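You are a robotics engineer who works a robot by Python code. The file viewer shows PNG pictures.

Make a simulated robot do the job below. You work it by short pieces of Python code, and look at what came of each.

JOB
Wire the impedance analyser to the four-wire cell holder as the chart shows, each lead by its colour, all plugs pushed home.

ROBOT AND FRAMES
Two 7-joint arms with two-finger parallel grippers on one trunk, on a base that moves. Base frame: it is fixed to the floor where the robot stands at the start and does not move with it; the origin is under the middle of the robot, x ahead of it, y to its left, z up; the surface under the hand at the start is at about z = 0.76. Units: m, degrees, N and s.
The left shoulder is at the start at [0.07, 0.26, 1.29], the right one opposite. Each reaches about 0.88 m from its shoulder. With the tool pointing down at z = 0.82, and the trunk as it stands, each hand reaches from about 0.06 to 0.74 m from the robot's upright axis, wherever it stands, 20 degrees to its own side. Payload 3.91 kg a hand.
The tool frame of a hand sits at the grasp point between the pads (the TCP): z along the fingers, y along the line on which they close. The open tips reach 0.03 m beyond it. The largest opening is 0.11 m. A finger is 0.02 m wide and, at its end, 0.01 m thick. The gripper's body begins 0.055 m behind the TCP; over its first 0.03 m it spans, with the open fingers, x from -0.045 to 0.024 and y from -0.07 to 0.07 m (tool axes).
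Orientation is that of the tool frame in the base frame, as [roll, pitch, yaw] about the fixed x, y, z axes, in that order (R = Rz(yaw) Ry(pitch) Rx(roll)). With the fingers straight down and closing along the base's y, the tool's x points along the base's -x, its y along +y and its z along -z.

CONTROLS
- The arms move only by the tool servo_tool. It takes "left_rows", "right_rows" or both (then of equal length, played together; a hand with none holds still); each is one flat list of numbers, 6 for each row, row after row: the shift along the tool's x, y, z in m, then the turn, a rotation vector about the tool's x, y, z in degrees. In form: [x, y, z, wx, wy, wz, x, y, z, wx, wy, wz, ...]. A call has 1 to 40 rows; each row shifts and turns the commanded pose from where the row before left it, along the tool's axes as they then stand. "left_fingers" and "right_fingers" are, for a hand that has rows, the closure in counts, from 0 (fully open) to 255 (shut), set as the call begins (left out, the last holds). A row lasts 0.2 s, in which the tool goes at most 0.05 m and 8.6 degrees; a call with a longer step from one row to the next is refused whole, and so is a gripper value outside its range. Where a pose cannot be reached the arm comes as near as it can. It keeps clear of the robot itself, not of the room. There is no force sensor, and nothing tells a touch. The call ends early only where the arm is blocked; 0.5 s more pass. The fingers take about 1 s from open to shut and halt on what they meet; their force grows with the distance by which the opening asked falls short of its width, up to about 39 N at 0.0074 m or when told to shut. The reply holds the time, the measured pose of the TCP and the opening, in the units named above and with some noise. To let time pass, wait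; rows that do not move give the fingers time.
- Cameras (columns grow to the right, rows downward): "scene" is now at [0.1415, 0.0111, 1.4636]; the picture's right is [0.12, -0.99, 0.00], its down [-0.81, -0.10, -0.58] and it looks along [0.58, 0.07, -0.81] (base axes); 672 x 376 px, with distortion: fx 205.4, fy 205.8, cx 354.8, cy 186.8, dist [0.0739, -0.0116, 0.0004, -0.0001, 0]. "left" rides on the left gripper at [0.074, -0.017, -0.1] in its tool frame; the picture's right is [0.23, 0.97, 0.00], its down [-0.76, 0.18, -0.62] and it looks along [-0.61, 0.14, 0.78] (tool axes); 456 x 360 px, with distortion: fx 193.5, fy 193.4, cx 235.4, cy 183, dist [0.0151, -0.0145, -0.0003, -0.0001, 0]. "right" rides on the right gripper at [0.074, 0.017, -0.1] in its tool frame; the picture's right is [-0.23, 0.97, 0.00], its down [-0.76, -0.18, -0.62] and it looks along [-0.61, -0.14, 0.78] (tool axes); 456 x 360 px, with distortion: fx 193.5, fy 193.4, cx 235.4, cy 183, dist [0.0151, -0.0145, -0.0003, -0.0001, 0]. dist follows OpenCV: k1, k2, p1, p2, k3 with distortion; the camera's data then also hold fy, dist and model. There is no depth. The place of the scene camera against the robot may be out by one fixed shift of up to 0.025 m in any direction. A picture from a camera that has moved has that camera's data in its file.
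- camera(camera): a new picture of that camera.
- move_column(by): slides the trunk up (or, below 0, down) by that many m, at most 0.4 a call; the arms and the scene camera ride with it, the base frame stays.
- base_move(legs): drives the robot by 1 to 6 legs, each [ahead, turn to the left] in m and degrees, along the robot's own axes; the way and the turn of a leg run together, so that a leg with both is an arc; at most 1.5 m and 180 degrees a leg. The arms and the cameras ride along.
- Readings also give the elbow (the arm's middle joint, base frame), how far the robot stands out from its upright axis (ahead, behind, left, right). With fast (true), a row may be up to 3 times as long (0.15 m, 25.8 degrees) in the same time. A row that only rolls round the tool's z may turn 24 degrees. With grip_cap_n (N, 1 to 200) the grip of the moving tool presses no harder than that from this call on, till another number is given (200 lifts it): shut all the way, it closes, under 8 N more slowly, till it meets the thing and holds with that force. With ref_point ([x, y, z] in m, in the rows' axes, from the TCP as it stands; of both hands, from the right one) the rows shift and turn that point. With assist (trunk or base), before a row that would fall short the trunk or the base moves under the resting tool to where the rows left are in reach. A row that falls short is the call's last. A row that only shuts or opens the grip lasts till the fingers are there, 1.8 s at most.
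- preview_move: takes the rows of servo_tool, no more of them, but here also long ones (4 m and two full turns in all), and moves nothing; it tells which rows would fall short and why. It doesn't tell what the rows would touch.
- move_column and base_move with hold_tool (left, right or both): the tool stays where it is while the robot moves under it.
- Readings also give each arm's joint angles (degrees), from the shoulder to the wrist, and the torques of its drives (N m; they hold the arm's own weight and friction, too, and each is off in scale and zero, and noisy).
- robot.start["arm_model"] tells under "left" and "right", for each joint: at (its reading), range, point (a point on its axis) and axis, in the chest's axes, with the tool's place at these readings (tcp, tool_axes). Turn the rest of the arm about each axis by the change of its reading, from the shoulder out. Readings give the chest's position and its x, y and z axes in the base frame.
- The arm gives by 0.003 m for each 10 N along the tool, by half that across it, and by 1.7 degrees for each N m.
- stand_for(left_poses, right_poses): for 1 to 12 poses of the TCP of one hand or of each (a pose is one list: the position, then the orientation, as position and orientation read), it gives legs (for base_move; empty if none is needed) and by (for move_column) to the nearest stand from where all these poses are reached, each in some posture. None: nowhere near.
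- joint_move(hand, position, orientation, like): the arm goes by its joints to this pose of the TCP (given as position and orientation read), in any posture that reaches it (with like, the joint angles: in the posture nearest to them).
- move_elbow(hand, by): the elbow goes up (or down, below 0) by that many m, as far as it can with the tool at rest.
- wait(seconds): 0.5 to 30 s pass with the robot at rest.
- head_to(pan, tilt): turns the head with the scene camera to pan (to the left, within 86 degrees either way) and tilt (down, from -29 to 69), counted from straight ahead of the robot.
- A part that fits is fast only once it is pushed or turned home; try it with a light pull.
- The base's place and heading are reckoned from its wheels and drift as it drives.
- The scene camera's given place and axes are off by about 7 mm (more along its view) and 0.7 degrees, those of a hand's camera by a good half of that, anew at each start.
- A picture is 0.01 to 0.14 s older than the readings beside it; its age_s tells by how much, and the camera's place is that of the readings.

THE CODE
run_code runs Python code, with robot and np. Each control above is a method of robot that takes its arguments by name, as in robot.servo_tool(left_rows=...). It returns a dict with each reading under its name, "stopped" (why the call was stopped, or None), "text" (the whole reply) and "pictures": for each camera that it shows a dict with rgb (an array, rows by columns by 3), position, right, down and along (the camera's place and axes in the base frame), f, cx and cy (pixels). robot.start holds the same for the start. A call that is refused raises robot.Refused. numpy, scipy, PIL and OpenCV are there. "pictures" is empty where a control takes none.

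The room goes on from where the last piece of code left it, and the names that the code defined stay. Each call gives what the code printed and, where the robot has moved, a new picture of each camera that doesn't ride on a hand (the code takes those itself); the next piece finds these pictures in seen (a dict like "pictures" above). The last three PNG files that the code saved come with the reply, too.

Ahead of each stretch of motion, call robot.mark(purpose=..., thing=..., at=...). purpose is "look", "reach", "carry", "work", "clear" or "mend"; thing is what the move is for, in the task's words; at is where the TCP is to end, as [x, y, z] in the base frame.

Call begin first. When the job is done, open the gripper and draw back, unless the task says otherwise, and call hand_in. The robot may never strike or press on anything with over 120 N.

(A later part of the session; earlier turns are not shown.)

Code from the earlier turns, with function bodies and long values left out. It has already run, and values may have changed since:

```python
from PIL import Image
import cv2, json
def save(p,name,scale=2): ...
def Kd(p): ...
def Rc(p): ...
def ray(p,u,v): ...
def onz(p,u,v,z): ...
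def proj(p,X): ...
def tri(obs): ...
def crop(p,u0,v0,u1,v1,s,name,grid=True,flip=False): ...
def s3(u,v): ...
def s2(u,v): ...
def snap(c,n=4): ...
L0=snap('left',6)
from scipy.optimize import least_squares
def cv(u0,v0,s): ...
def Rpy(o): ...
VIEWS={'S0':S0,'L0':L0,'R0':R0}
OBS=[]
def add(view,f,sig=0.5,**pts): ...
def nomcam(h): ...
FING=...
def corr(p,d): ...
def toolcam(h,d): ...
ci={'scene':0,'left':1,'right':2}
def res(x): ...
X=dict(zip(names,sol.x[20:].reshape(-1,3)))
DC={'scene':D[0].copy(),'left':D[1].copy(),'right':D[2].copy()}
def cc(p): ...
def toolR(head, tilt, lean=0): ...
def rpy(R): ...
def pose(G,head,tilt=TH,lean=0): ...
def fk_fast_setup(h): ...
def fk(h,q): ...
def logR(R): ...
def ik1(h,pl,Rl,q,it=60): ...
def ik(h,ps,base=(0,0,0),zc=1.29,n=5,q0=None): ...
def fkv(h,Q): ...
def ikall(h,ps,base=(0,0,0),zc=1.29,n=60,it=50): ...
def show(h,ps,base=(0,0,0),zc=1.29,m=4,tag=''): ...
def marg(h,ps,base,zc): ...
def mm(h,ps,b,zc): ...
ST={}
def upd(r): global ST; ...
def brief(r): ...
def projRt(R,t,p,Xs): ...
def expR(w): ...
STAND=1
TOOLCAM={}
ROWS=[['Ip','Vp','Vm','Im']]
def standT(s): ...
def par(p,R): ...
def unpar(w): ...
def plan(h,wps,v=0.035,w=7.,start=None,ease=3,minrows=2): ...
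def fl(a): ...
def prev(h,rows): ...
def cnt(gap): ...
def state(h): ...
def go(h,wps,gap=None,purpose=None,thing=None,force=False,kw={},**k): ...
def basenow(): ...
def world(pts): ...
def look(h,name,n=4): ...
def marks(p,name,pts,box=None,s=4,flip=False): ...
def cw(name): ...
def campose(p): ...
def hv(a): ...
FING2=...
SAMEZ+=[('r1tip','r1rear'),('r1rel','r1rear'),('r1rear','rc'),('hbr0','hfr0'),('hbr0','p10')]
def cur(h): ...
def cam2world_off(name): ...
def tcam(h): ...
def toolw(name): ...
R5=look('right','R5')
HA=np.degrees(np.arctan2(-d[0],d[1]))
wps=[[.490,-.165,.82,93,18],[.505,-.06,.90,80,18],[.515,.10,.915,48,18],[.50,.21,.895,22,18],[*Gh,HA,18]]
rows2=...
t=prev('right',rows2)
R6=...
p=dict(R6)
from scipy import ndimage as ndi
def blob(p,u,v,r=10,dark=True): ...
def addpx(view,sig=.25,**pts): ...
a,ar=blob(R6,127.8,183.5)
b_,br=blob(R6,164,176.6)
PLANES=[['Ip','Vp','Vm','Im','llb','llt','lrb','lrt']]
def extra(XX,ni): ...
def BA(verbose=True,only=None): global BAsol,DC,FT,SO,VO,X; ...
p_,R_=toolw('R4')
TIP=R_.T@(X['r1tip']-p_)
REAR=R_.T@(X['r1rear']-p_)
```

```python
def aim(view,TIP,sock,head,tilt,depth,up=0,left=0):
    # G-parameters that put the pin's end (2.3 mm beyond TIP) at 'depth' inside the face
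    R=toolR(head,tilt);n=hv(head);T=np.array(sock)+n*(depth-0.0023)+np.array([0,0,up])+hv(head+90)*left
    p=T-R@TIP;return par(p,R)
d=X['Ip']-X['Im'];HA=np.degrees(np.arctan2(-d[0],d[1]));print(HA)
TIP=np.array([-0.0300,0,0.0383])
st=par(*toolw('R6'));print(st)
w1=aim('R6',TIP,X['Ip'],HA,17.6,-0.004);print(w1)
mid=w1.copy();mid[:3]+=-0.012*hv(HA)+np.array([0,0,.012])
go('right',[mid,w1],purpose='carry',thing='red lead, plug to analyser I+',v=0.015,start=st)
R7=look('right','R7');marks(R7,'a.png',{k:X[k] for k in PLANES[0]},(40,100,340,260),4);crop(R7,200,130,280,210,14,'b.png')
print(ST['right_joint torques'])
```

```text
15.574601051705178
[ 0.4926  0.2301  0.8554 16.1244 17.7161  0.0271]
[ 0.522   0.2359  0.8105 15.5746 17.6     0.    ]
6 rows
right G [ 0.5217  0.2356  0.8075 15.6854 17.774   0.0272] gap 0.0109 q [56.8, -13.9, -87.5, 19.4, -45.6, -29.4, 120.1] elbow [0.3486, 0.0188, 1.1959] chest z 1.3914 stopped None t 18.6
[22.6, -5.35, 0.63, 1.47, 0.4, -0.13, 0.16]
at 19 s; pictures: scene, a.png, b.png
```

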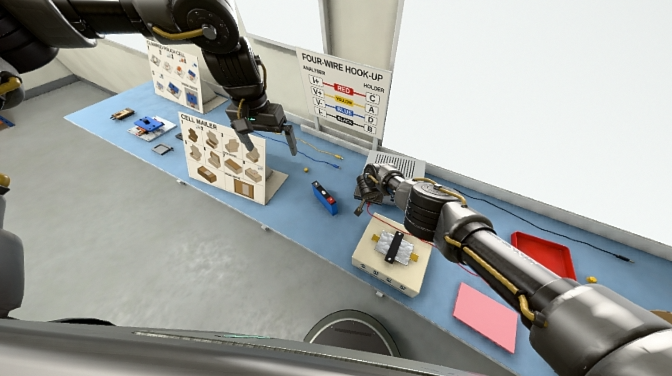

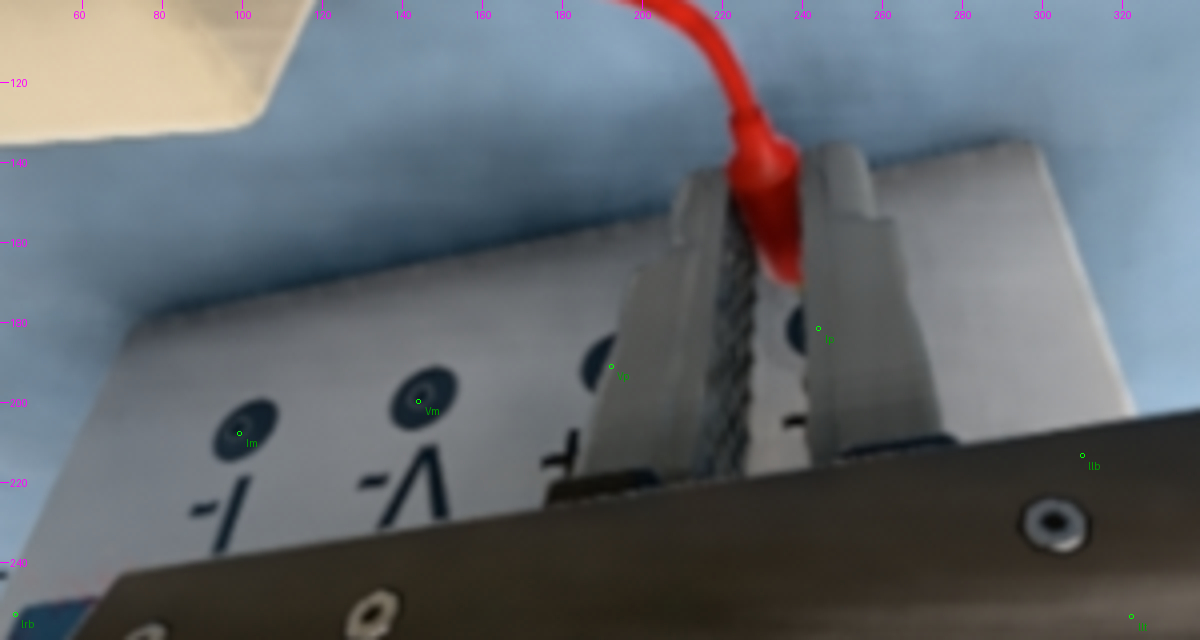

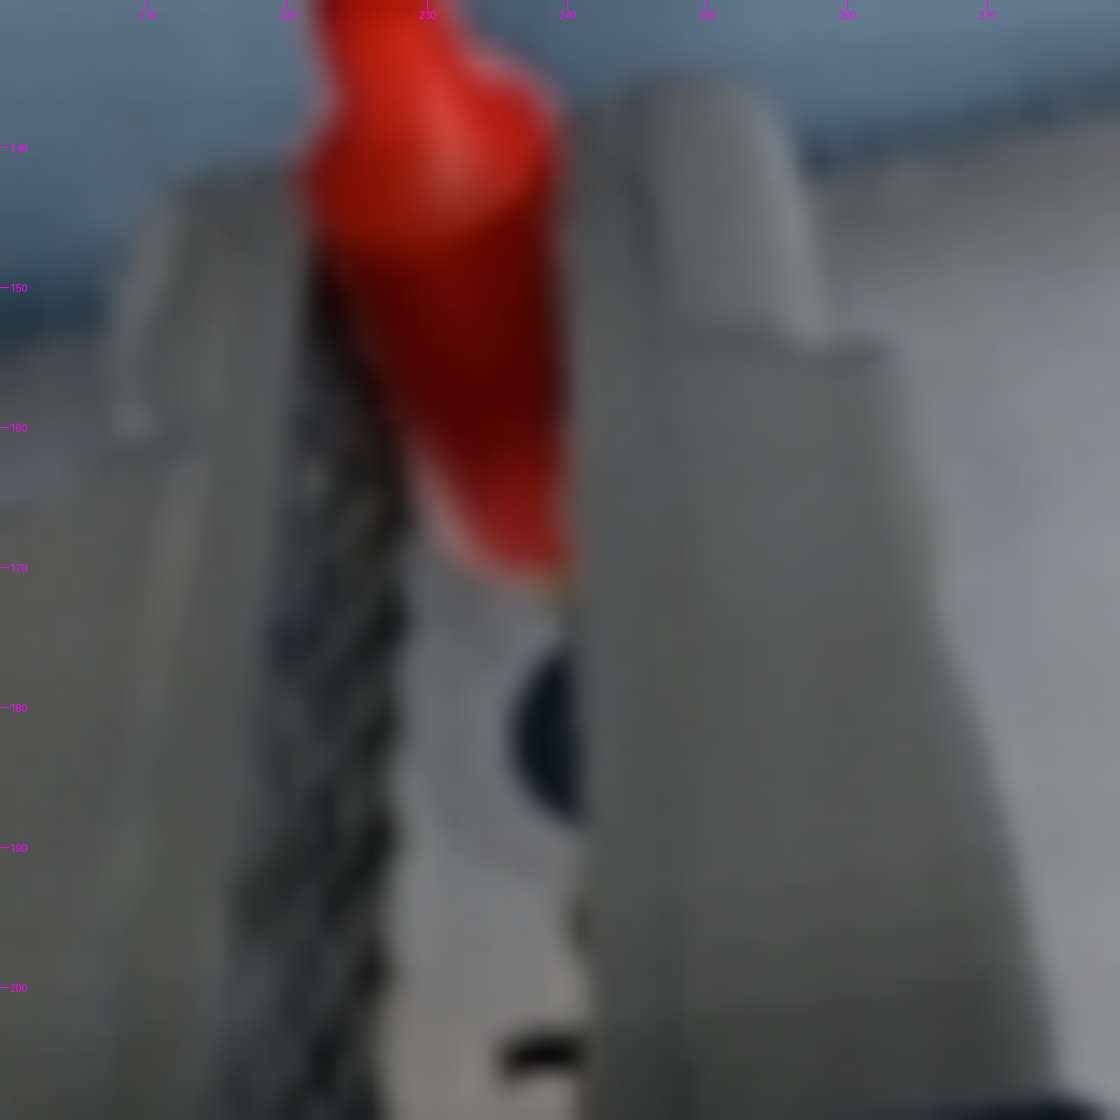

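```python
def handmask(h):
    m=np.zeros((360,456),np.uint8)
    polys=[[(207,142),(221,139),(229.5,165),(229,224),(173,230),(175,219),(185,217),(192,187),(196,166),(205,162)],[(238,134),(255,132),(259,152),(265,152),(276,207),(281,214),(239,221),(239,170)],
           [(0,360),(0,300),(68,241),(400,189),(456,240),(456,360)],[(219,100),(232,100),(242,140),(242,173),(232,173),(219,145)]]
    for P_ in polys:
        P_=np.array(P_,float)
        if h=='left':P_[:,0]=LMIR-P_[:,0]
        cv2.fillPoly(m,[np.round(P_).astype(np.int32)],1)
    return m>0
LMIR=476
RS=0.0075
def rimfit(name,socks,head,fitr=False,mask=None,out='a.png',start=None,s=6,prior=.003):
    global RS
    p=VIEWS[name];q0=start or cw(name);g=ndi.gaussian_filter(p['rgb'].astype(float).mean(2),.4);m=handmask(p['cam']) if mask is None else mask
    R0_=Rc(q0);t0=q0['position'];l=hv(head+90);u=np.array([0,0,1.]);an=np.linspace(0,2*np.pi,40,endpoint=False);circ=np.outer(np.cos(an),l)+np.outer(np.sin(an),u)
    x=np.zeros(7);x[6]=RS
    def pr(x,C,c_): return projRt(expR(x[3:6])@R0_,t0+x[:3],p,C+c_*x[6])
    for it in range(4):
        data=[]
        for k in socks:
            uv=pr(x,X[k],circ);tg=np.roll(uv,-1,0)-np.roll(uv,1,0);nn=np.c_[tg[:,1],-tg[:,0]];nn/=np.linalg.norm(nn,axis=1)[:,None]
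            if ((uv-uv.mean(0))*nn).sum()<0:nn=-nn
            W=3.0 if it<2 else 2.0;ts=np.linspace(-W,W,25)
            for i in range(len(an)):
                pts=uv[i]+np.outer(ts,nn[i])
                if pts.min()<1 or pts[:,0].max()>454 or pts[:,1].max()>358 or m[pts[:,1].round().astype(int),pts[:,0].round().astype(int)].any():continue
                pf=ndi.map_coordinates(g,[pts[:,1],pts[:,0]],order=1);lo,hi=pf[:12].min(),pf[12:].max()
                if hi<1.7*lo+8 or pf[-1]<.85*hi:continue
                j=np.where((pf[:-1]<(lo+hi)/2)&(pf[1:]>=(lo+hi)/2))[0]
                if len(j)!=1:continue
                j=j[0];tt=ts[j]+(ts[1]-ts[0])*((lo+hi)/2-pf[j])/(pf[j+1]-pf[j]);data.append((X[k],circ[i],uv[i]+tt*nn[i],nn[i],k))
        C=np.array([d[0] for d in data]);c_=np.array([d[1] for d in data]);E=np.array([d[2] for d in data]);N=np.array([d[3] for d in data])
        f=lambda x:np.r_[((pr(x,C,c_)-E)*N).sum(1)/.6,x[:3]/prior,x[3:6]/.002,(x[6]-RS)/(.002 if fitr else .0001)]
        x=least_squares(f,x,x_scale=.001,loss='soft_l1').x
    if fitr:RS=x[6]
    print('rim pts',{k:sum(d[4]==k for d in data) for k in socks},'rms px',(np.sqrt(np.mean(f(x)[:len(C)]**2))*.6).round(2),'shift mm',(x[:3]*1e3).round(1),'rot',np.degrees(x[3:6]).round(2),'r',x[6].round(5))
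    q=dict(q0);q['position']=t0+x[:3];q['right'],q['down'],q['along']=(expR(x[3:6])@R0_).T
    c=tcam(p['cam']);Rt=Rc(q)@Rc(c).T;pt=q['position']-Rt@c['position']
    from PIL import ImageDraw
    al=np.concatenate([pr(x,X[k],circ) for k in socks]);u0,v0=np.maximum(0,np.minimum(al.min(0)-15,[200,120])).astype(int);u1,v1=np.minimum([456,360],np.maximum(al.max(0)+15,[270,190])).astype(int)
    crop(p,u0,v0,u1,v1,s,out);im=Image.open(out);d=ImageDraw.Draw(im)
    for a,b in al[::2]:d.point([((a-u0+.5)*s,(b-v0+.5)*s)],fill=(0,255,0));d.ellipse([(a-u0+.5)*s-1,(b-v0+.5)*s-1,(a-u0+.5)*s+1,(b-v0+.5)*s+1],fill=(0,255,0))
    im.save(out);p['fit']=q
    return pt,Rt
def pinoff(pt,Rt,TIP,sock,head):
    e=pt+Rt@TIP+0.0023*hv(head)-sock;return np.array([e@hv(head),e@hv(head+90),e[2]])
AN=['Ip','Vp','Vm','Im']
pt,Rt=rimfit('R6',AN,HA,fitr=True,out='b.png');print(par(pt,Rt))
pt,Rt=rimfit('R7',AN,HA);print(par(pt,Rt));print('depth,left,up',pinoff(pt,Rt,TIP,X['Ip'],HA))
print(par(np.array(ST['right_position']),Rpy(ST['right_orientation'])))
```

```text
rim pts {'Ip': 0, 'Vp': 0, 'Vm': 40, 'Im': 40} rms px 0.06 shift mm [ 0.4 -0.2 -0.3] rot [0. 0. 0.] r 0.00827
[ 0.4931  0.23    0.8552 16.1284 17.7128  0.0306]
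rim pts {'Ip': 5, 'Vp': 13, 'Vm': 40, 'Im': 40} rms px 0.08 shift mm [ 0.  -1.   0.7] rot [-0.04 -0.01  0.01] r 0.0084
[ 0.5218  0.2346  0.8083 15.6905 17.7747 -0.0133]
depth,left,up [-0.0045 -0.0012 -0.0021]
[ 0.5211  0.2366  0.8075 15.6    17.7    -0.    ]
at 19 s; pictures: b.png, a.png
```

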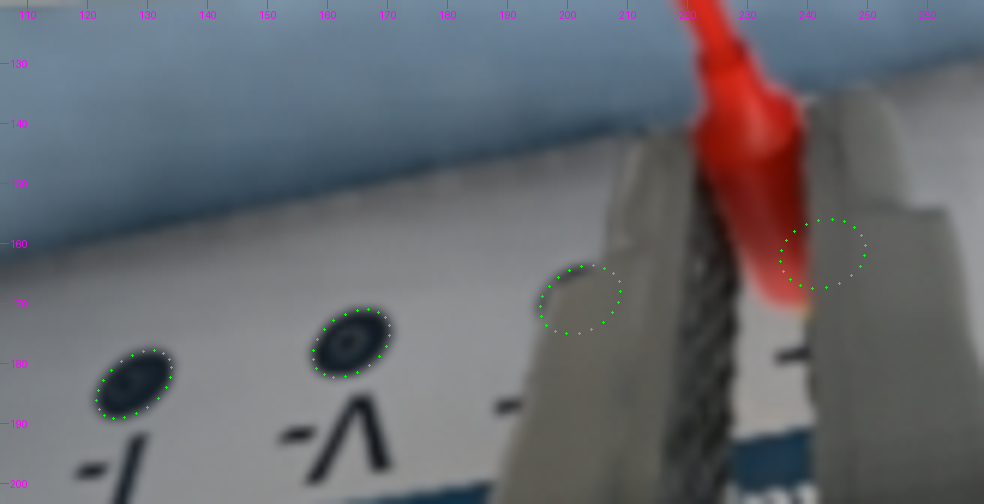

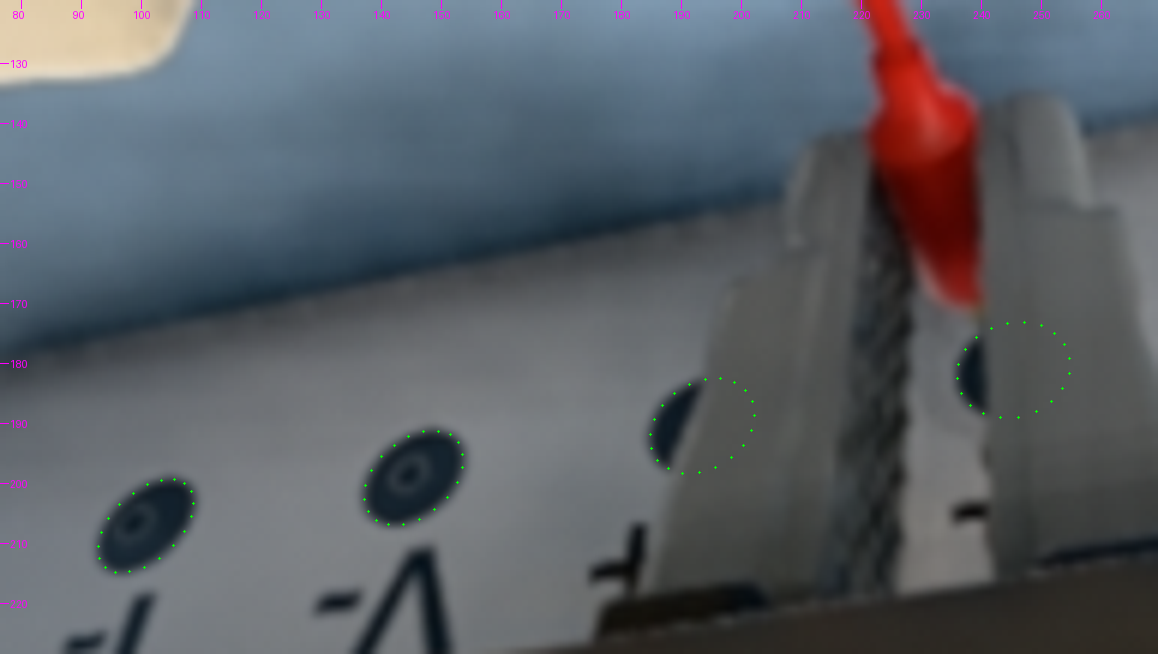

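```python
TIP=np.array([-0.0300,-0.0004,0.0383])
def nudge(h,head,d,l=0,u=0,n=2,purpose=None,thing=None,rot=None,kw={}):
    p,R=cur(h);w=hv(head)*d+hv(head+90)*l+np.array([0,0,u])
    if purpose: robot.mark(purpose=purpose,thing=thing,at=fl(p+w))
    rv=np.zeros(3) if rot is None else np.array(rot)
    r=upd(robot.servo_tool(**{h+'_rows':fl(np.tile(np.r_[R.T@w/n,rv/n],(n,1)))},**kw));state(h);print('torques',ST[h+'_joint torques'])
e=pinoff(pt,Rt,TIP,X['Ip'],HA)
nudge('right',HA,0.0025,-e[1],-e[2],purpose='carry',thing='red lead, plug to analyser I+')
R8=look('right','R8');pt,Rt=rimfit('R8',AN,HA);print('depth,left,up',pinoff(pt,Rt,TIP,X['Ip'],HA))
```

```text
right G [ 0.5247  0.239   0.8118 15.5894 17.7399  0.0331] gap 0.0109 q [57.3, -14.4, -86.9, 18.3, -45.8, -29.3, 119.4] elbow [0.3476, 0.0224, 1.196] chest z 1.3886 stopped None t 19.5
torques [21.85, -4.94, 1.12, 1.52, 0.36, -0.04, 0.18]
rim pts {'Ip': 10, 'Vp': 21, 'Vm': 40, 'Im': 40} rms px 0.06 shift mm [-0.2 -1.5 -0.4] rot [-0.04 -0.01  0.02] r 0.00841
depth,left,up [-0.0012  0.0004  0.001 ]
at 20 s; pictures: scene, a.png
```

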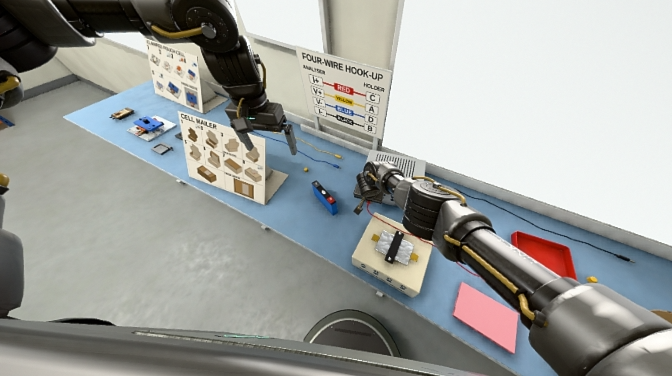

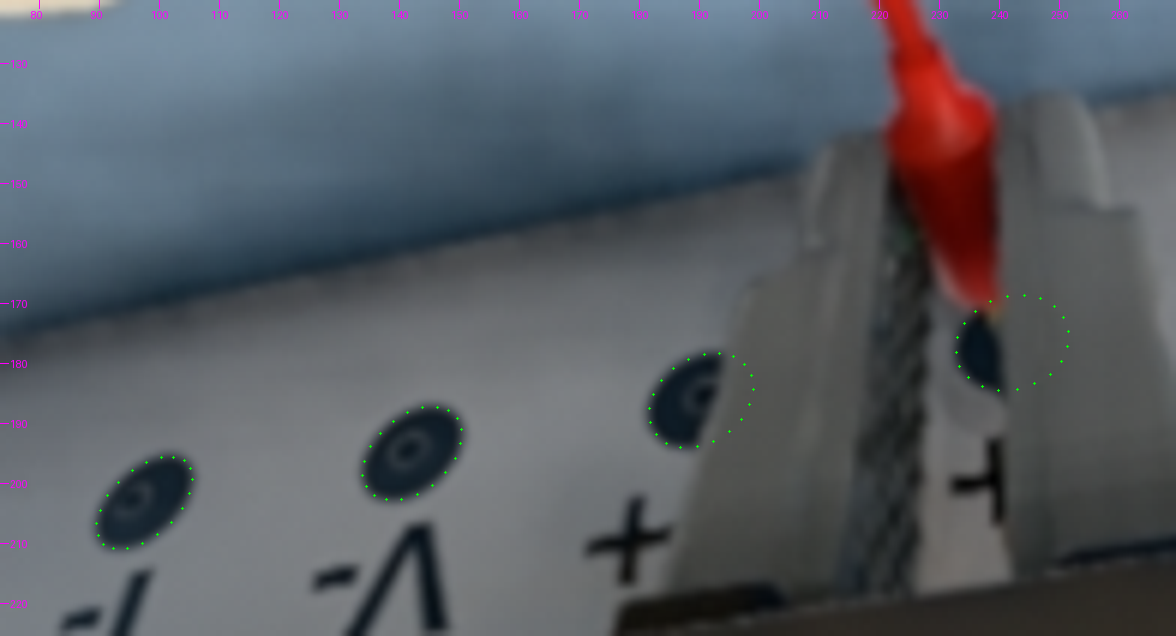

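```python
nudge('right',HA,0.008,-0.0002,-0.0008,n=3,purpose='work',thing='red lead, plug into analyser I+')
R9=look('right','R9');pt,Rt=rimfit('R9',AN,HA);print('depth,left,up',pinoff(pt,Rt,TIP,X['Ip'],HA))
def pair(a,b,name,box=(205,115,275,195),s=9):
    crop(a,*box,s,'_1.png');crop(b,*box,s,'_2.png');i1,i2=Image.open('_1.png'),Image.open('_2.png');im=Image.new('RGB',(i1.width*2,i1.height));im.paste(i1,(0,0));im.paste(i2,(i1.width,0))
    import os;os.remove('_1.png');os.remove('_2.png');im.save(name)
pair(R8,R9,'b.png')
```

```text
right G [ 0.5276  0.2394  0.8095 15.8748 17.2491  0.1262] gap 0.0109 q [56.5, -16.8, -78.0, 10.8, -41.6, -31.4, 107.7] elbow [0.3365, 0.0345, 1.1999] chest z 1.389 stopped None t 20.4
torques [25.52, -2.5, -0.17, 2.08, 1.79, -0.77, 0.28]
rim pts {'Ip': 5, 'Vp': 26, 'Vm': 40, 'Im': 40} rms px 0.06 shift mm [-0.1  0.3  0.7] rot [-0.06 -0.02  0.03] r 0.00844
depth,left,up [ 0.0025  0.0019 -0.0005]
at 20 s; pictures: scene, a.png, b.png
```

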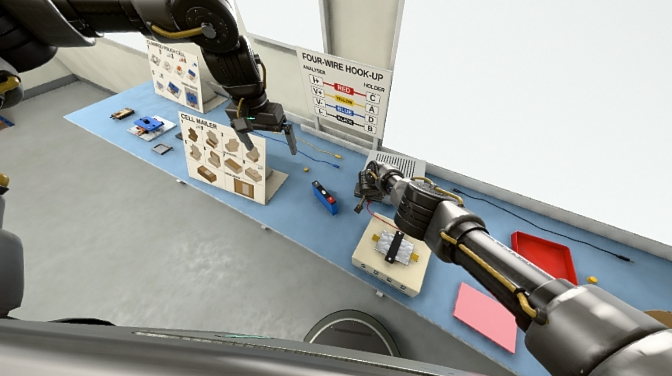

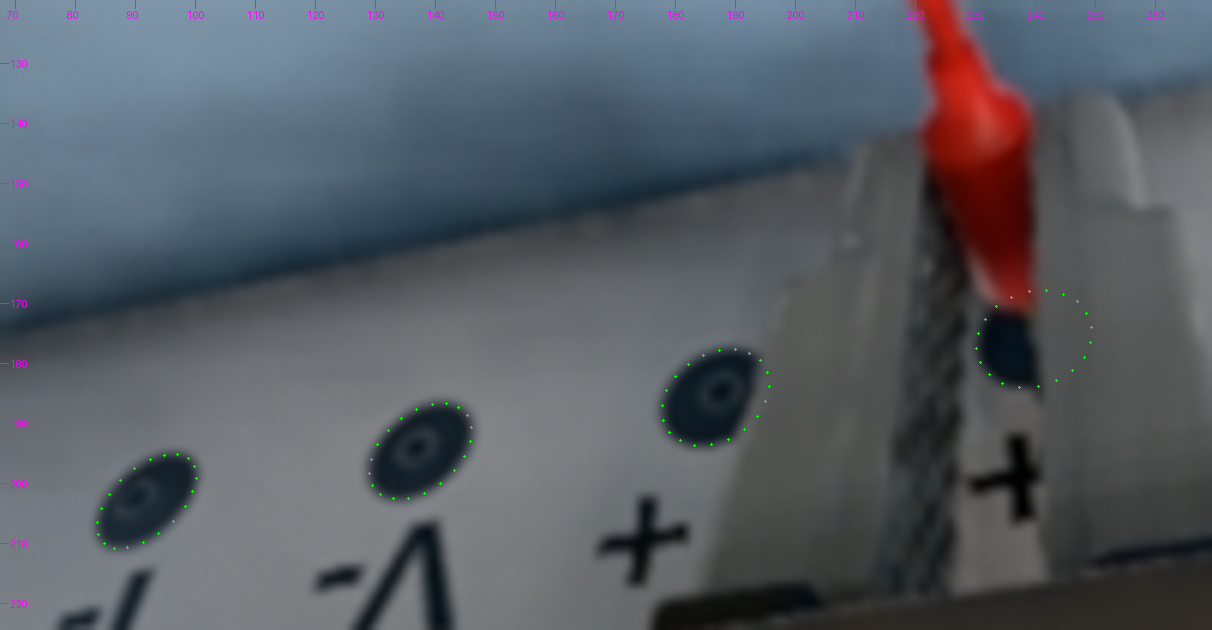

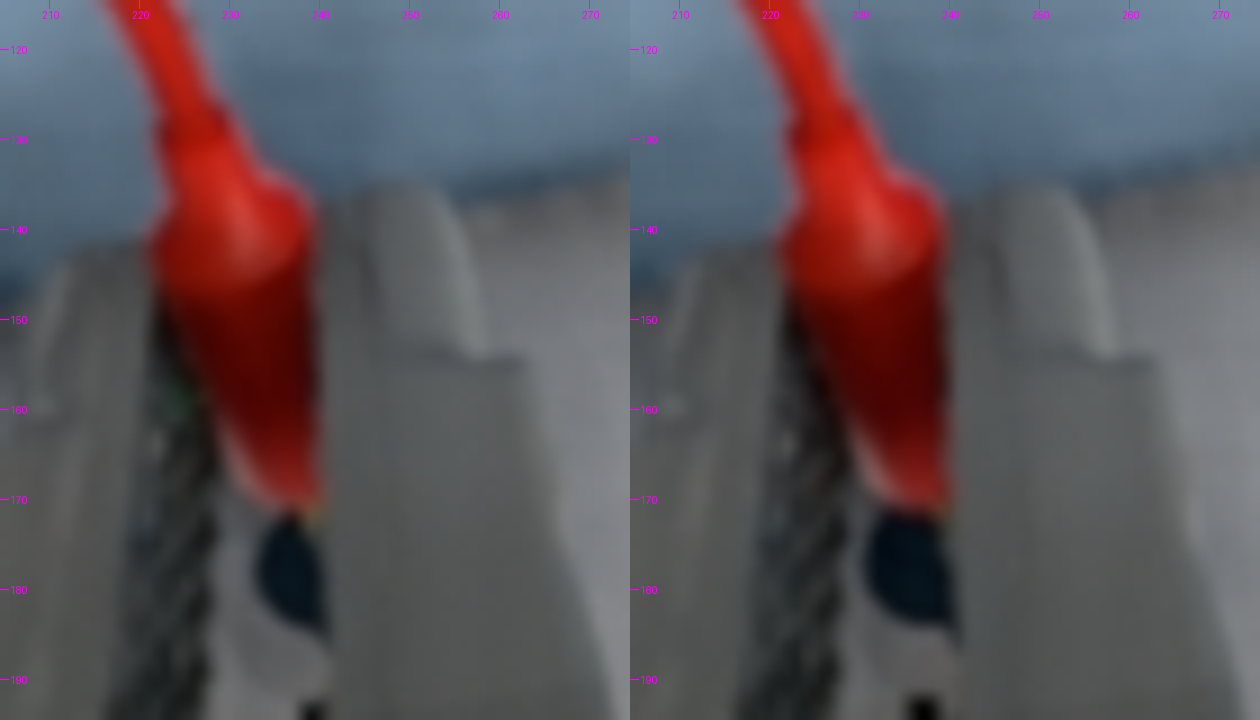

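```python
def jac(h,st,pt_tool):
    q=np.array(st[h+'_joint angles']);P_,R_,pts,axs=fk(h,q);Rb=np.array(st['chest axes']).T;c=P_+R_@pt_tool
    return (np.cross(axs,c-pts)@Rb.T),(axs@Rb.T)
def force(h,s0,s1,head,pt_tool):
    dt=np.array(s1[h+'_joint torques'])-np.array(s0[h+'_joint torques']);J,A=jac(h,s1,pt_tool);B=np.stack([hv(head),hv(head+90),[0,0,1]],1);w=1/np.array([1.2,1,.7,.5,.15,.15,.1])
    F=np.linalg.lstsq((J@B)*w[:,None],dt*w,rcond=None)[0];print('hand pushes with (fwd,left,up) N',F.round(1),'resid',(dt-J@B@F).round(2));return F
force('right',R8['st'],R9['st'],HA,TIP)
J,A=jac('right',R9['st'],TIP);print(J@np.stack([hv(HA),hv(HA+90),[0,0,1]],1))
for n in ['R6','R7','R8','R9']:print(VIEWS[n]['st']['right_joint torques'])
print(prev('right',np.tile(np.r_[cur('right')[1].T@hv(HA)*.004,0,0,0],(8,1))))
```

```text
hand pushes with (fwd,left,up) N [ 4.5 -1.1  4.1] resid [-1.24  0.64 -0.91  0.93  0.02 -0.07  0.07]
[[ 0.5771  0.0943  0.5921]
 [ 0.3286 -0.7738 -0.1317]
 [-0.0666  0.1454  0.0202]
 [-0.0752  0.457   0.118 ]
 [ 0.2404  0.0678  0.1   ]
 [-0.0642  0.2173 -0.0294]
 [-0.0003 -0.03   -0.0002]]
[21.71, -3.11, 3.44, 2.51, 0.35, -0.27, 0.31]
[22.6, -5.35, 0.63, 1.47, 0.4, -0.13, 0.16]
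[21.85, -4.94, 1.12, 1.52, 0.36, -0.04, 0.18]
[25.52, -2.5, -0.17, 2.08, 1.79, -0.77, 0.28]
right hand would fall short: row 7, 8 (row 7: the arm is stretched; short by 0.004 m and 0.0 degrees; the last pose is in reach with the trunk moved by -0.15 m; with assist the robot looks for a place from which the rows are in reach)
at 20 s; pictures: scene
```

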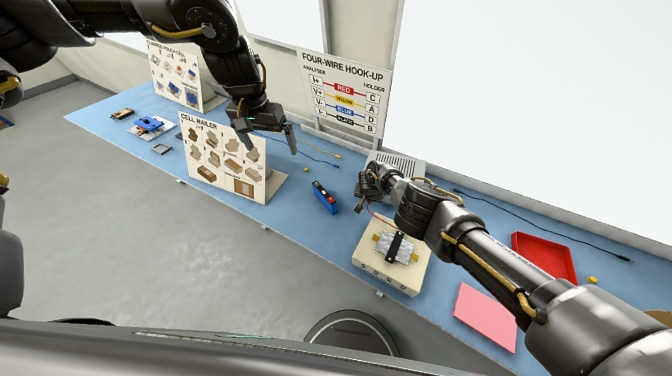

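```python
nudge('right',HA,-0.012,0,0,n=3,purpose='mend',thing='red lead, plug at analyser I+')
R10=look('right','R10');pt,Rt=rimfit('R10',AN,HA);print('depth,left,up',pinoff(pt,Rt,TIP,X['Ip'],HA))
r=upd(robot.move_column(by=-0.09,hold_tool='right'));state('right');print(ST['right_joint torques'])
R11=look('right','R11',8);pt,Rt=rimfit('R11',AN,HA);print('depth,left,up',pinoff(pt,Rt,TIP,X['Ip'],HA))
p=dict(R9);p['rgb']=np.clip((R9['rgb'].astype(float)-15)*4,0,255).astype(np.uint8);crop(p,80,170,200,215,11,'b.png')
pair(R5,R11,'c.png')
```

```text
right G [ 0.5201  0.2364  0.8104 15.5327 17.6338  0.047 ] gap 0.0109 q [55.0, -11.6, -78.3, 23.8, -44.1, -37.4, 113.7] elbow [0.3548, 0.0022, 1.1872] chest z 1.3892 stopped None t 21.5
torques [22.49, -5.26, 1.47, 2.69, 0.35, 0.01, 0.22]
rim pts {'Ip': 10, 'Vp': 17, 'Vm': 40, 'Im': 40} rms px 0.07 shift mm [ 1.3 -0.3 -0.2] rot [-0.08 -0.02  0.04] r 0.0084
depth,left,up [-0.0045 -0.0001 -0.0002]
right G [ 0.5203  0.2367  0.8105 15.5485 17.6393  0.0569] gap 0.0109 q [60.2, -4.3, -72.4, 46.3, -65.2, -47.5, 131.9] elbow [0.4004, -0.0232, 1.1215] chest z 1.2998 stopped None t 23.6
[23.06, -3.66, 2.68, 3.33, 0.43, -0.05, 0.19]
rim pts {'Ip': 11, 'Vp': 18, 'Vm': 40, 'Im': 40} rms px 0.07 shift mm [ 1.2 -0.2 -0.2] rot [-0.07 -0.02  0.05] r 0.00839
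depth,left,up [-0.0043  0.0002 -0.0001]
at 24 s; pictures: scene, a.png, b.png, c.png
```

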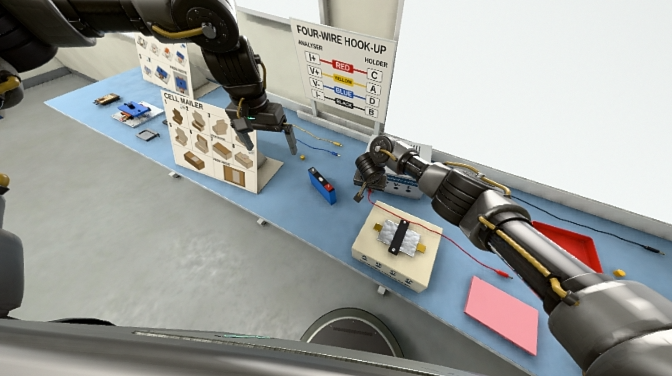

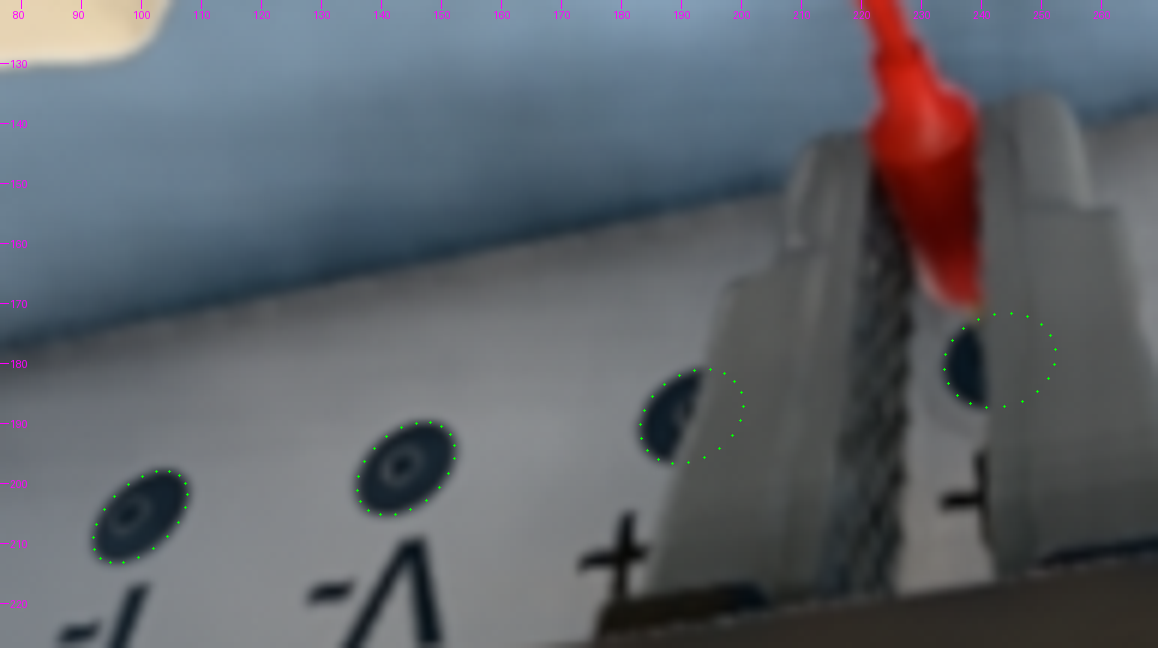

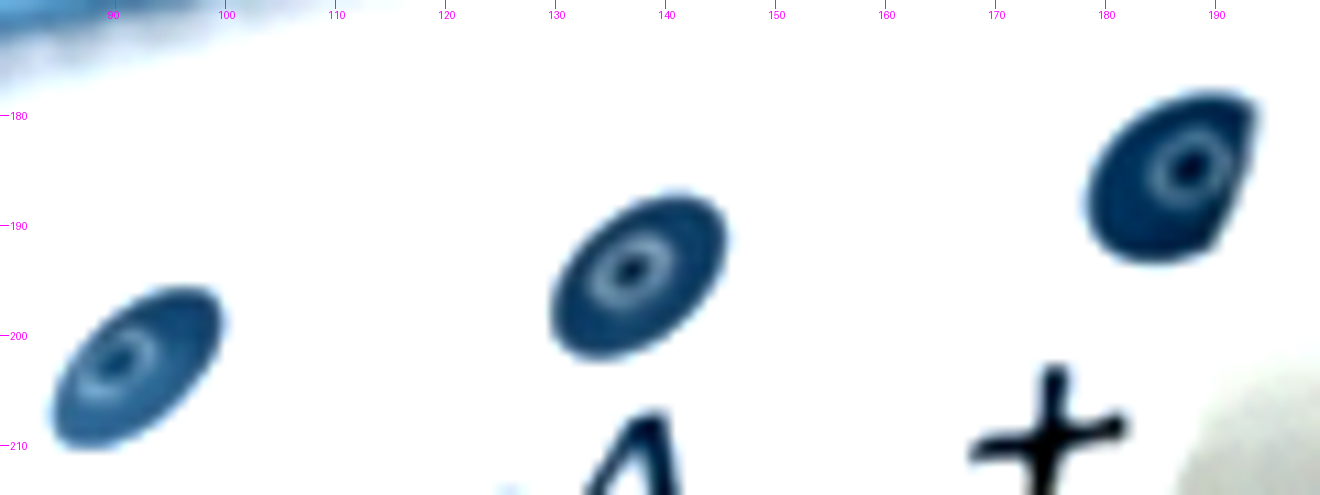

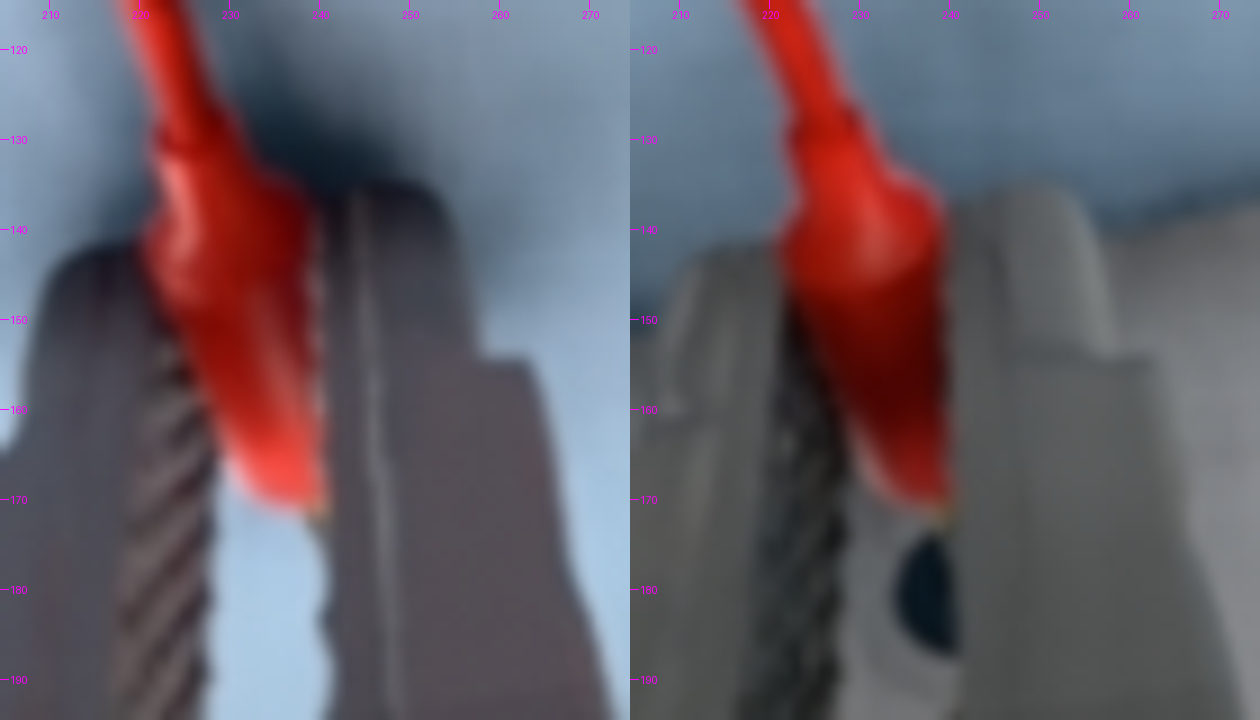

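```python
def rect(name,C,head,w=.012,res=.0001,d=0,hh=None):
    p=VIEWS[name];q=p.get('fit') or cw(name);a=np.arange(-w,w+res/2,res);b=np.arange(-(hh or w),(hh or w)+res/2,res);A,B=np.meshgrid(a,b)
    Pw=C-np.outer(A.ravel(),hv(head+90))-np.outer(B.ravel(),[0,0,1])+d*hv(head);uv=projRt(Rc(q),q['position'],p,Pw)
    im=np.stack([ndi.map_coordinates(p['rgb'][...,k].astype(float),[uv[:,1],uv[:,0]],order=3).reshape(A.shape) for k in range(3)],2)
    return im,A,B
def ringfit(name,C,head):
    im,A,B=rect(name,C,head,w=.007,res=.0002);g=im.mean(2);m=np.hypot(A,B)<.0066
    def f(x):
        r=np.hypot(A-x[0],B-x[1])[m];M=np.c_[np.ones(m.sum()),np.exp(-((r-x[2])/x[3])**2/2),A[m],B[m]];c=np.linalg.lstsq(M,g[m],rcond=None)[0];return M@c-g[m]
    s=min((least_squares(f,[a,0.0007,.0028,.0008],x_scale=.0005) for a in(-.0015,0,.0015)),key=lambda s:s.cost);return np.array([-s.x[0],-s.x[1],s.x[2]])
rows_=[]
for n in ['R6','R7','R8','R9','R11']:
    rows_.append(np.concatenate([np.clip((rect(n,X[k],HA)[0]-10)*3.5,0,255) for k in AN],1))
    for k in ['Vp','Vm','Im']:
        if k=='Vp' and n!='R9':continue
        v=X[k]-VIEWS[n]['fit']['position'];print(n,k,'left,up,r mm',(ringfit(n,X[k],HA)*1e3).round(2),'view slope',(np.array([v@hv(HA+90),v[2]])/(v@hv(HA))).round(2))
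Image.fromarray(np.concatenate(rows_,0).astype(np.uint8)).save('a.png')
```

```text
R6 Vm left,up,r mm [-0.66 -0.26  2.76] view slope [-0.68 -0.85]
R6 Im left,up,r mm [-2.72 -1.11  3.43] view slope [-0.97 -0.85]
R7 Vm left,up,r mm [-0.91 -0.58  2.8 ] view slope [-0.8  -0.68]
R7 Im left,up,r mm [-2.46 -0.66  3.09] view slope [-1.15 -0.68]
R8 Vm left,up,r mm [-0.74 -0.55  2.89] view slope [-0.84 -0.73]
R8 Im left,up,r mm [-2.57 -0.69  2.76] view slope [-1.19 -0.72]
R9 Vp left,up,r mm [-7944.16 -1683.9   8008.  ] view slope [-0.51 -0.75]
R9 Vm left,up,r mm [-0.82 -0.55  2.72] view slope [-0.87 -0.75]
R9 Im left,up,r mm [-2.34 -0.69  2.98] view slope [-1.24 -0.75]
R11 Vm left,up,r mm [-0.77 -0.54  2.86] view slope [-0.82 -0.7 ]
R11 Im left,up,r mm [-2.48 -0.67  3.1 ] view slope [-1.17 -0.7 ]
at 24 s; pictures: a.png
```

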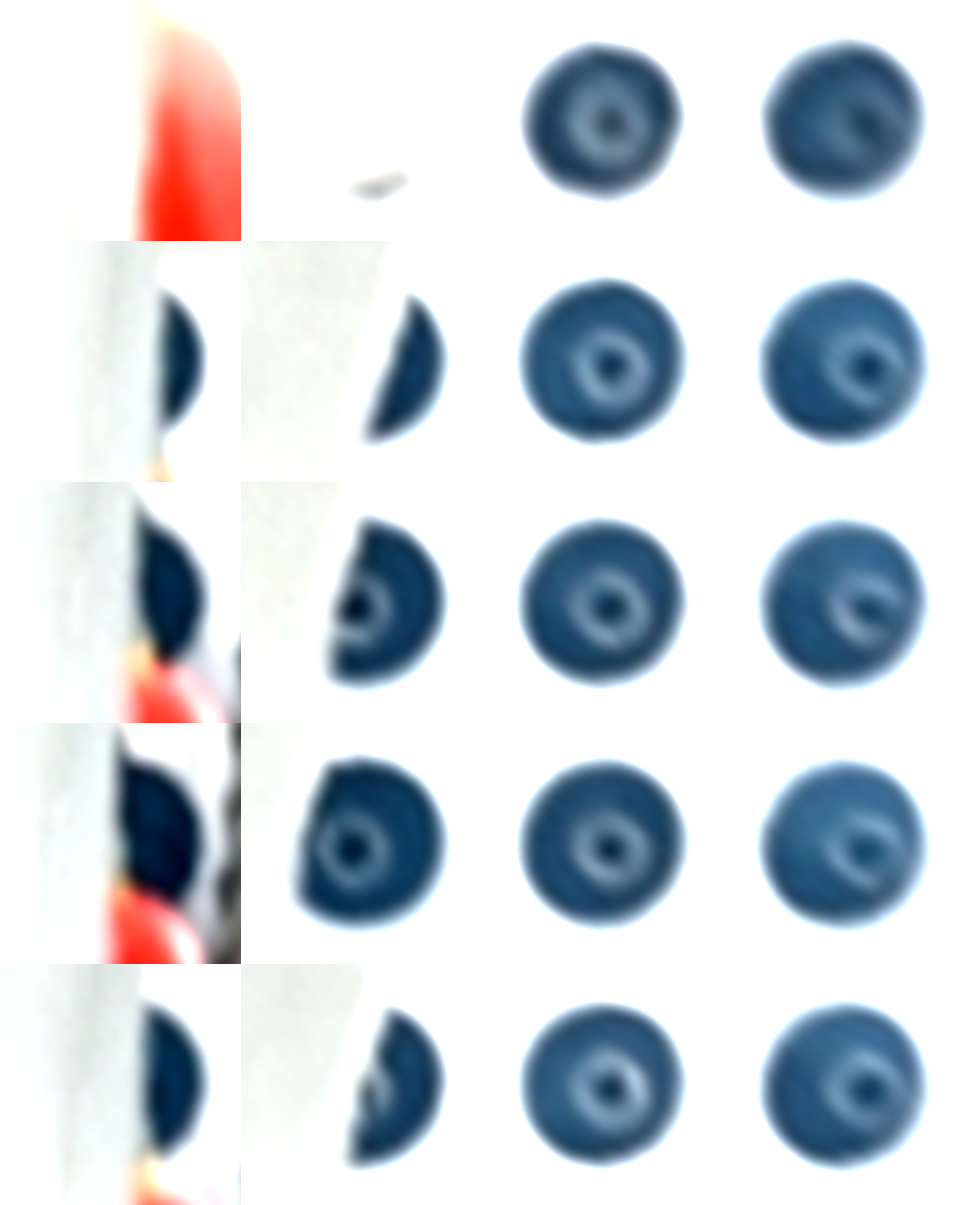

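```python
OFF={'Ip':(.00255,-.0006),'Vp':(.00085,-.0006),'Vm':(-.00085,-.0006),'Im':(-.00255,-.0006)}
def hole(k,head): return X[k]+hv(head+90)*OFF[k][0]+np.array([0,0,OFF[k][1]])
e=pinoff(pt,Rt,TIP,hole('Ip',HA),HA);print(e)
def moves(h,head,steps,purpose,thing,kw={}):
    p,R=cur(h);W=[hv(head)*s[0]+hv(head+90)*s[1]+np.array([0,0,s[2]]) for s in steps]
    robot.mark(purpose=purpose,thing=thing,at=fl(p+np.sum(W,0)))
    r=upd(robot.servo_tool(**{h+'_rows':fl([np.r_[R.T@w,0,0,0] for w in W])},**kw));state(h);print('torques',ST[h+'_joint torques'])
moves('right',HA,[(.001,-e[1]*.6,-e[2]*.6),(.002,-e[1]*.4,-e[2]*.4),(.003,0,0),(.003,0,0),(.003,0,0)],'work','red lead, plug into analyser I+')
R12=look('right','R12');pt,Rt=rimfit('R12',AN,HA);print('depth,left,up',pinoff(pt,Rt,TIP,hole('Ip',HA),HA));force('right',R11['st'],ST,HA,TIP)
pair(R11,R12,'b.png')
```

```text
[-0.0043 -0.0023  0.0005]
right G [ 0.5303  0.2432  0.8089 15.6069 17.3303 -0.0617] gap 0.0109 q [61.1, -5.9, -72.6, 41.2, -62.9, -45.4, 128.2] elbow [0.3963, -0.0172, 1.1289] chest z 1.2998 stopped None t 25.0
torques [26.72, -3.37, 3.56, 3.77, 1.21, -0.38, 0.22]
rim pts {'Ip': 5, 'Vp': 29, 'Vm': 40, 'Im': 40} rms px 0.06 shift mm [ 0.4 -1.8  0.5] rot [-0.05 -0.02  0.02] r 0.00841
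depth,left,up [ 0.0059 -0.0001 -0.0006]
hand pushes with (fwd,left,up) N [2.6 0.8 3.1] resid [ 0.45  0.35  0.19 -0.08  0.    0.06  0.06]
at 25 s; pictures: scene, a.png, b.png
```

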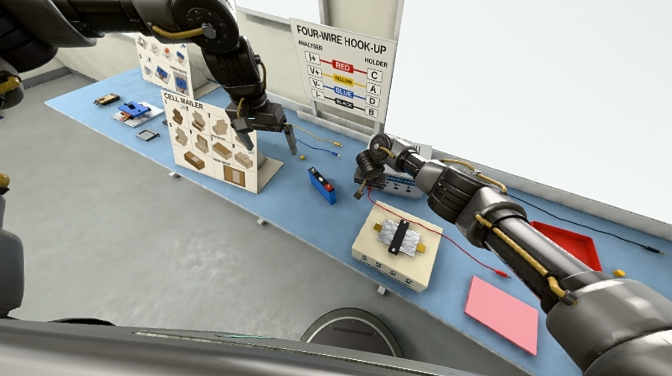

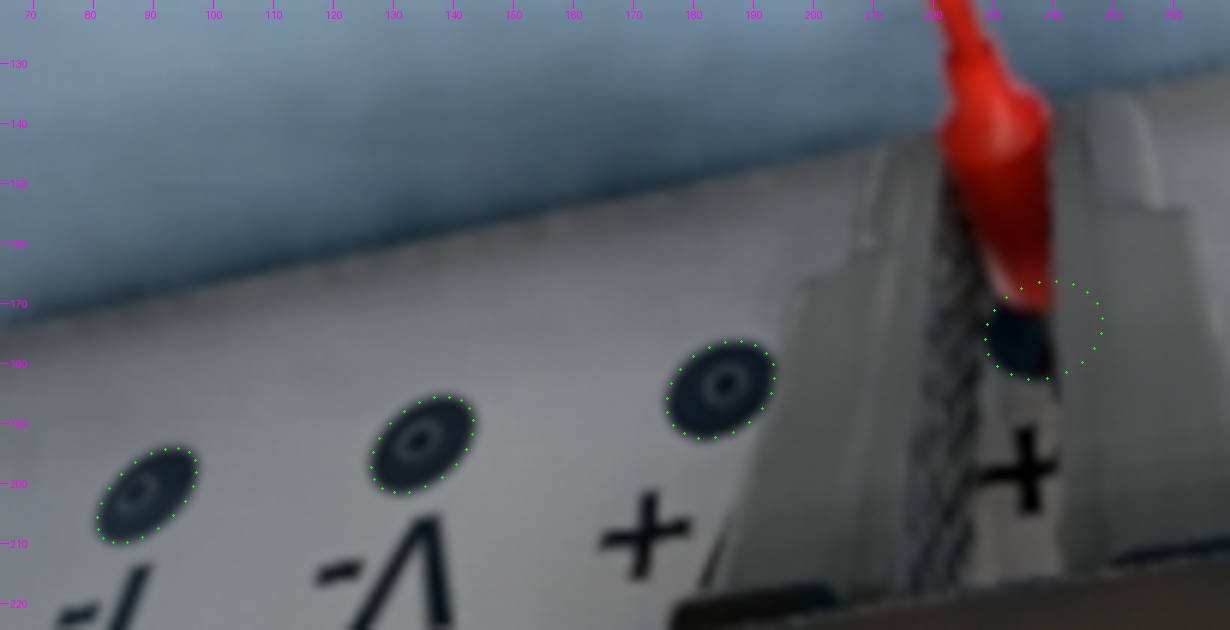

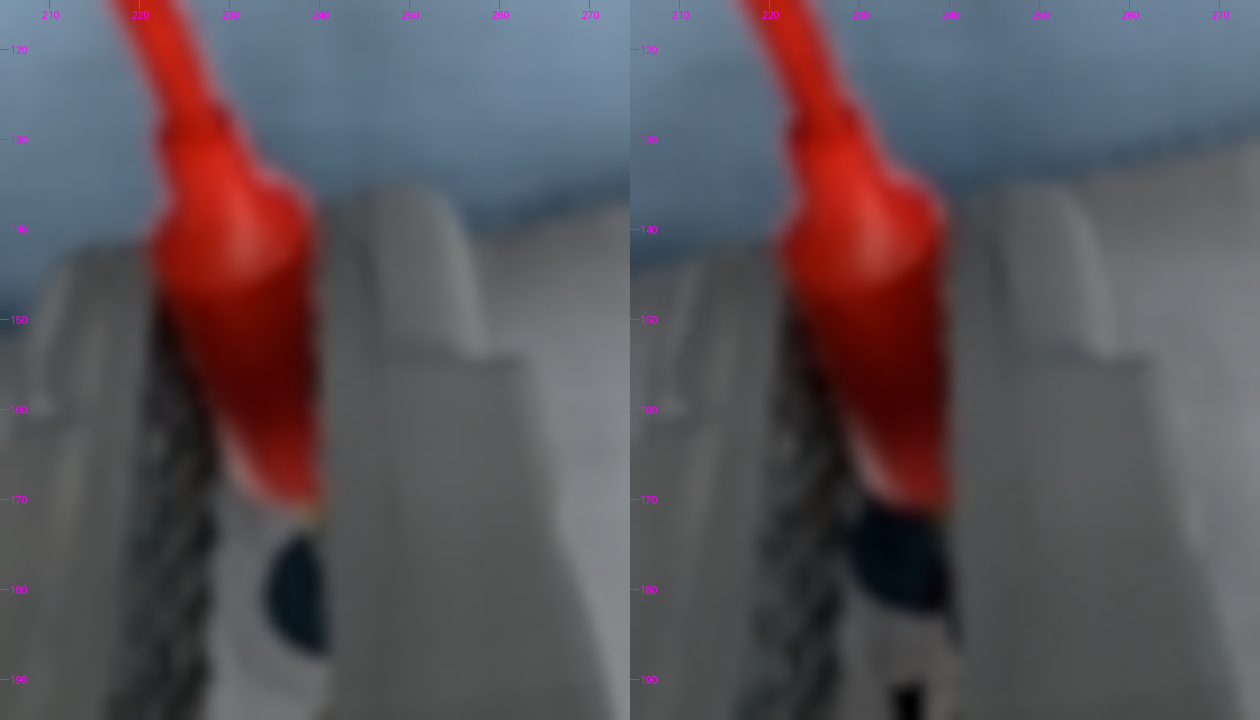

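```python
moves('right',HA,[(.0035,0,0)]*4,'work','red lead, push plug home in analyser I+')
def chk(h,name,ref,k,head,socks,out='a.png'):
    p=look(h,name);pt,Rt=rimfit(name,socks,head,out=out);e=pinoff(pt,Rt,TIP,hole(k,head),head);print('depth,left,up',e)
    if ref: force(h,VIEWS[ref]['st'],ST,head,TIP)
    return e
chk('right','R13','R11','Ip',HA,AN);pair(R12,VIEWS['R13'],'b.png')
```

```text
right G [ 0.5422  0.2458  0.8089 15.6621 17.1871  0.0009] gap 0.0109 q [62.1, -7.3, -72.6, 36.2, -60.7, -43.3, 124.3] elbow [0.3932, -0.0082, 1.1374] chest z 1.2992 stopped None t 26.2
torques [28.38, -0.94, 3.01, 2.46, 2.23, -0.94, 0.2]
rim pts {'Ip': 0, 'Vp': 40, 'Vm': 40, 'Im': 40} rms px 0.07 shift mm [-1.1 -1.5  0.5] rot [-0.07 -0.02  0.04] r 0.00842
depth,left,up [ 0.0167 -0.     -0.0007]
hand pushes with (fwd,left,up) N [ 9.3  0.7 -0.1] resid [ 0.79  0.15  0.03 -0.22 -0.01  0.06  0.03]
at 26 s; pictures: scene, a.png, b.png
```

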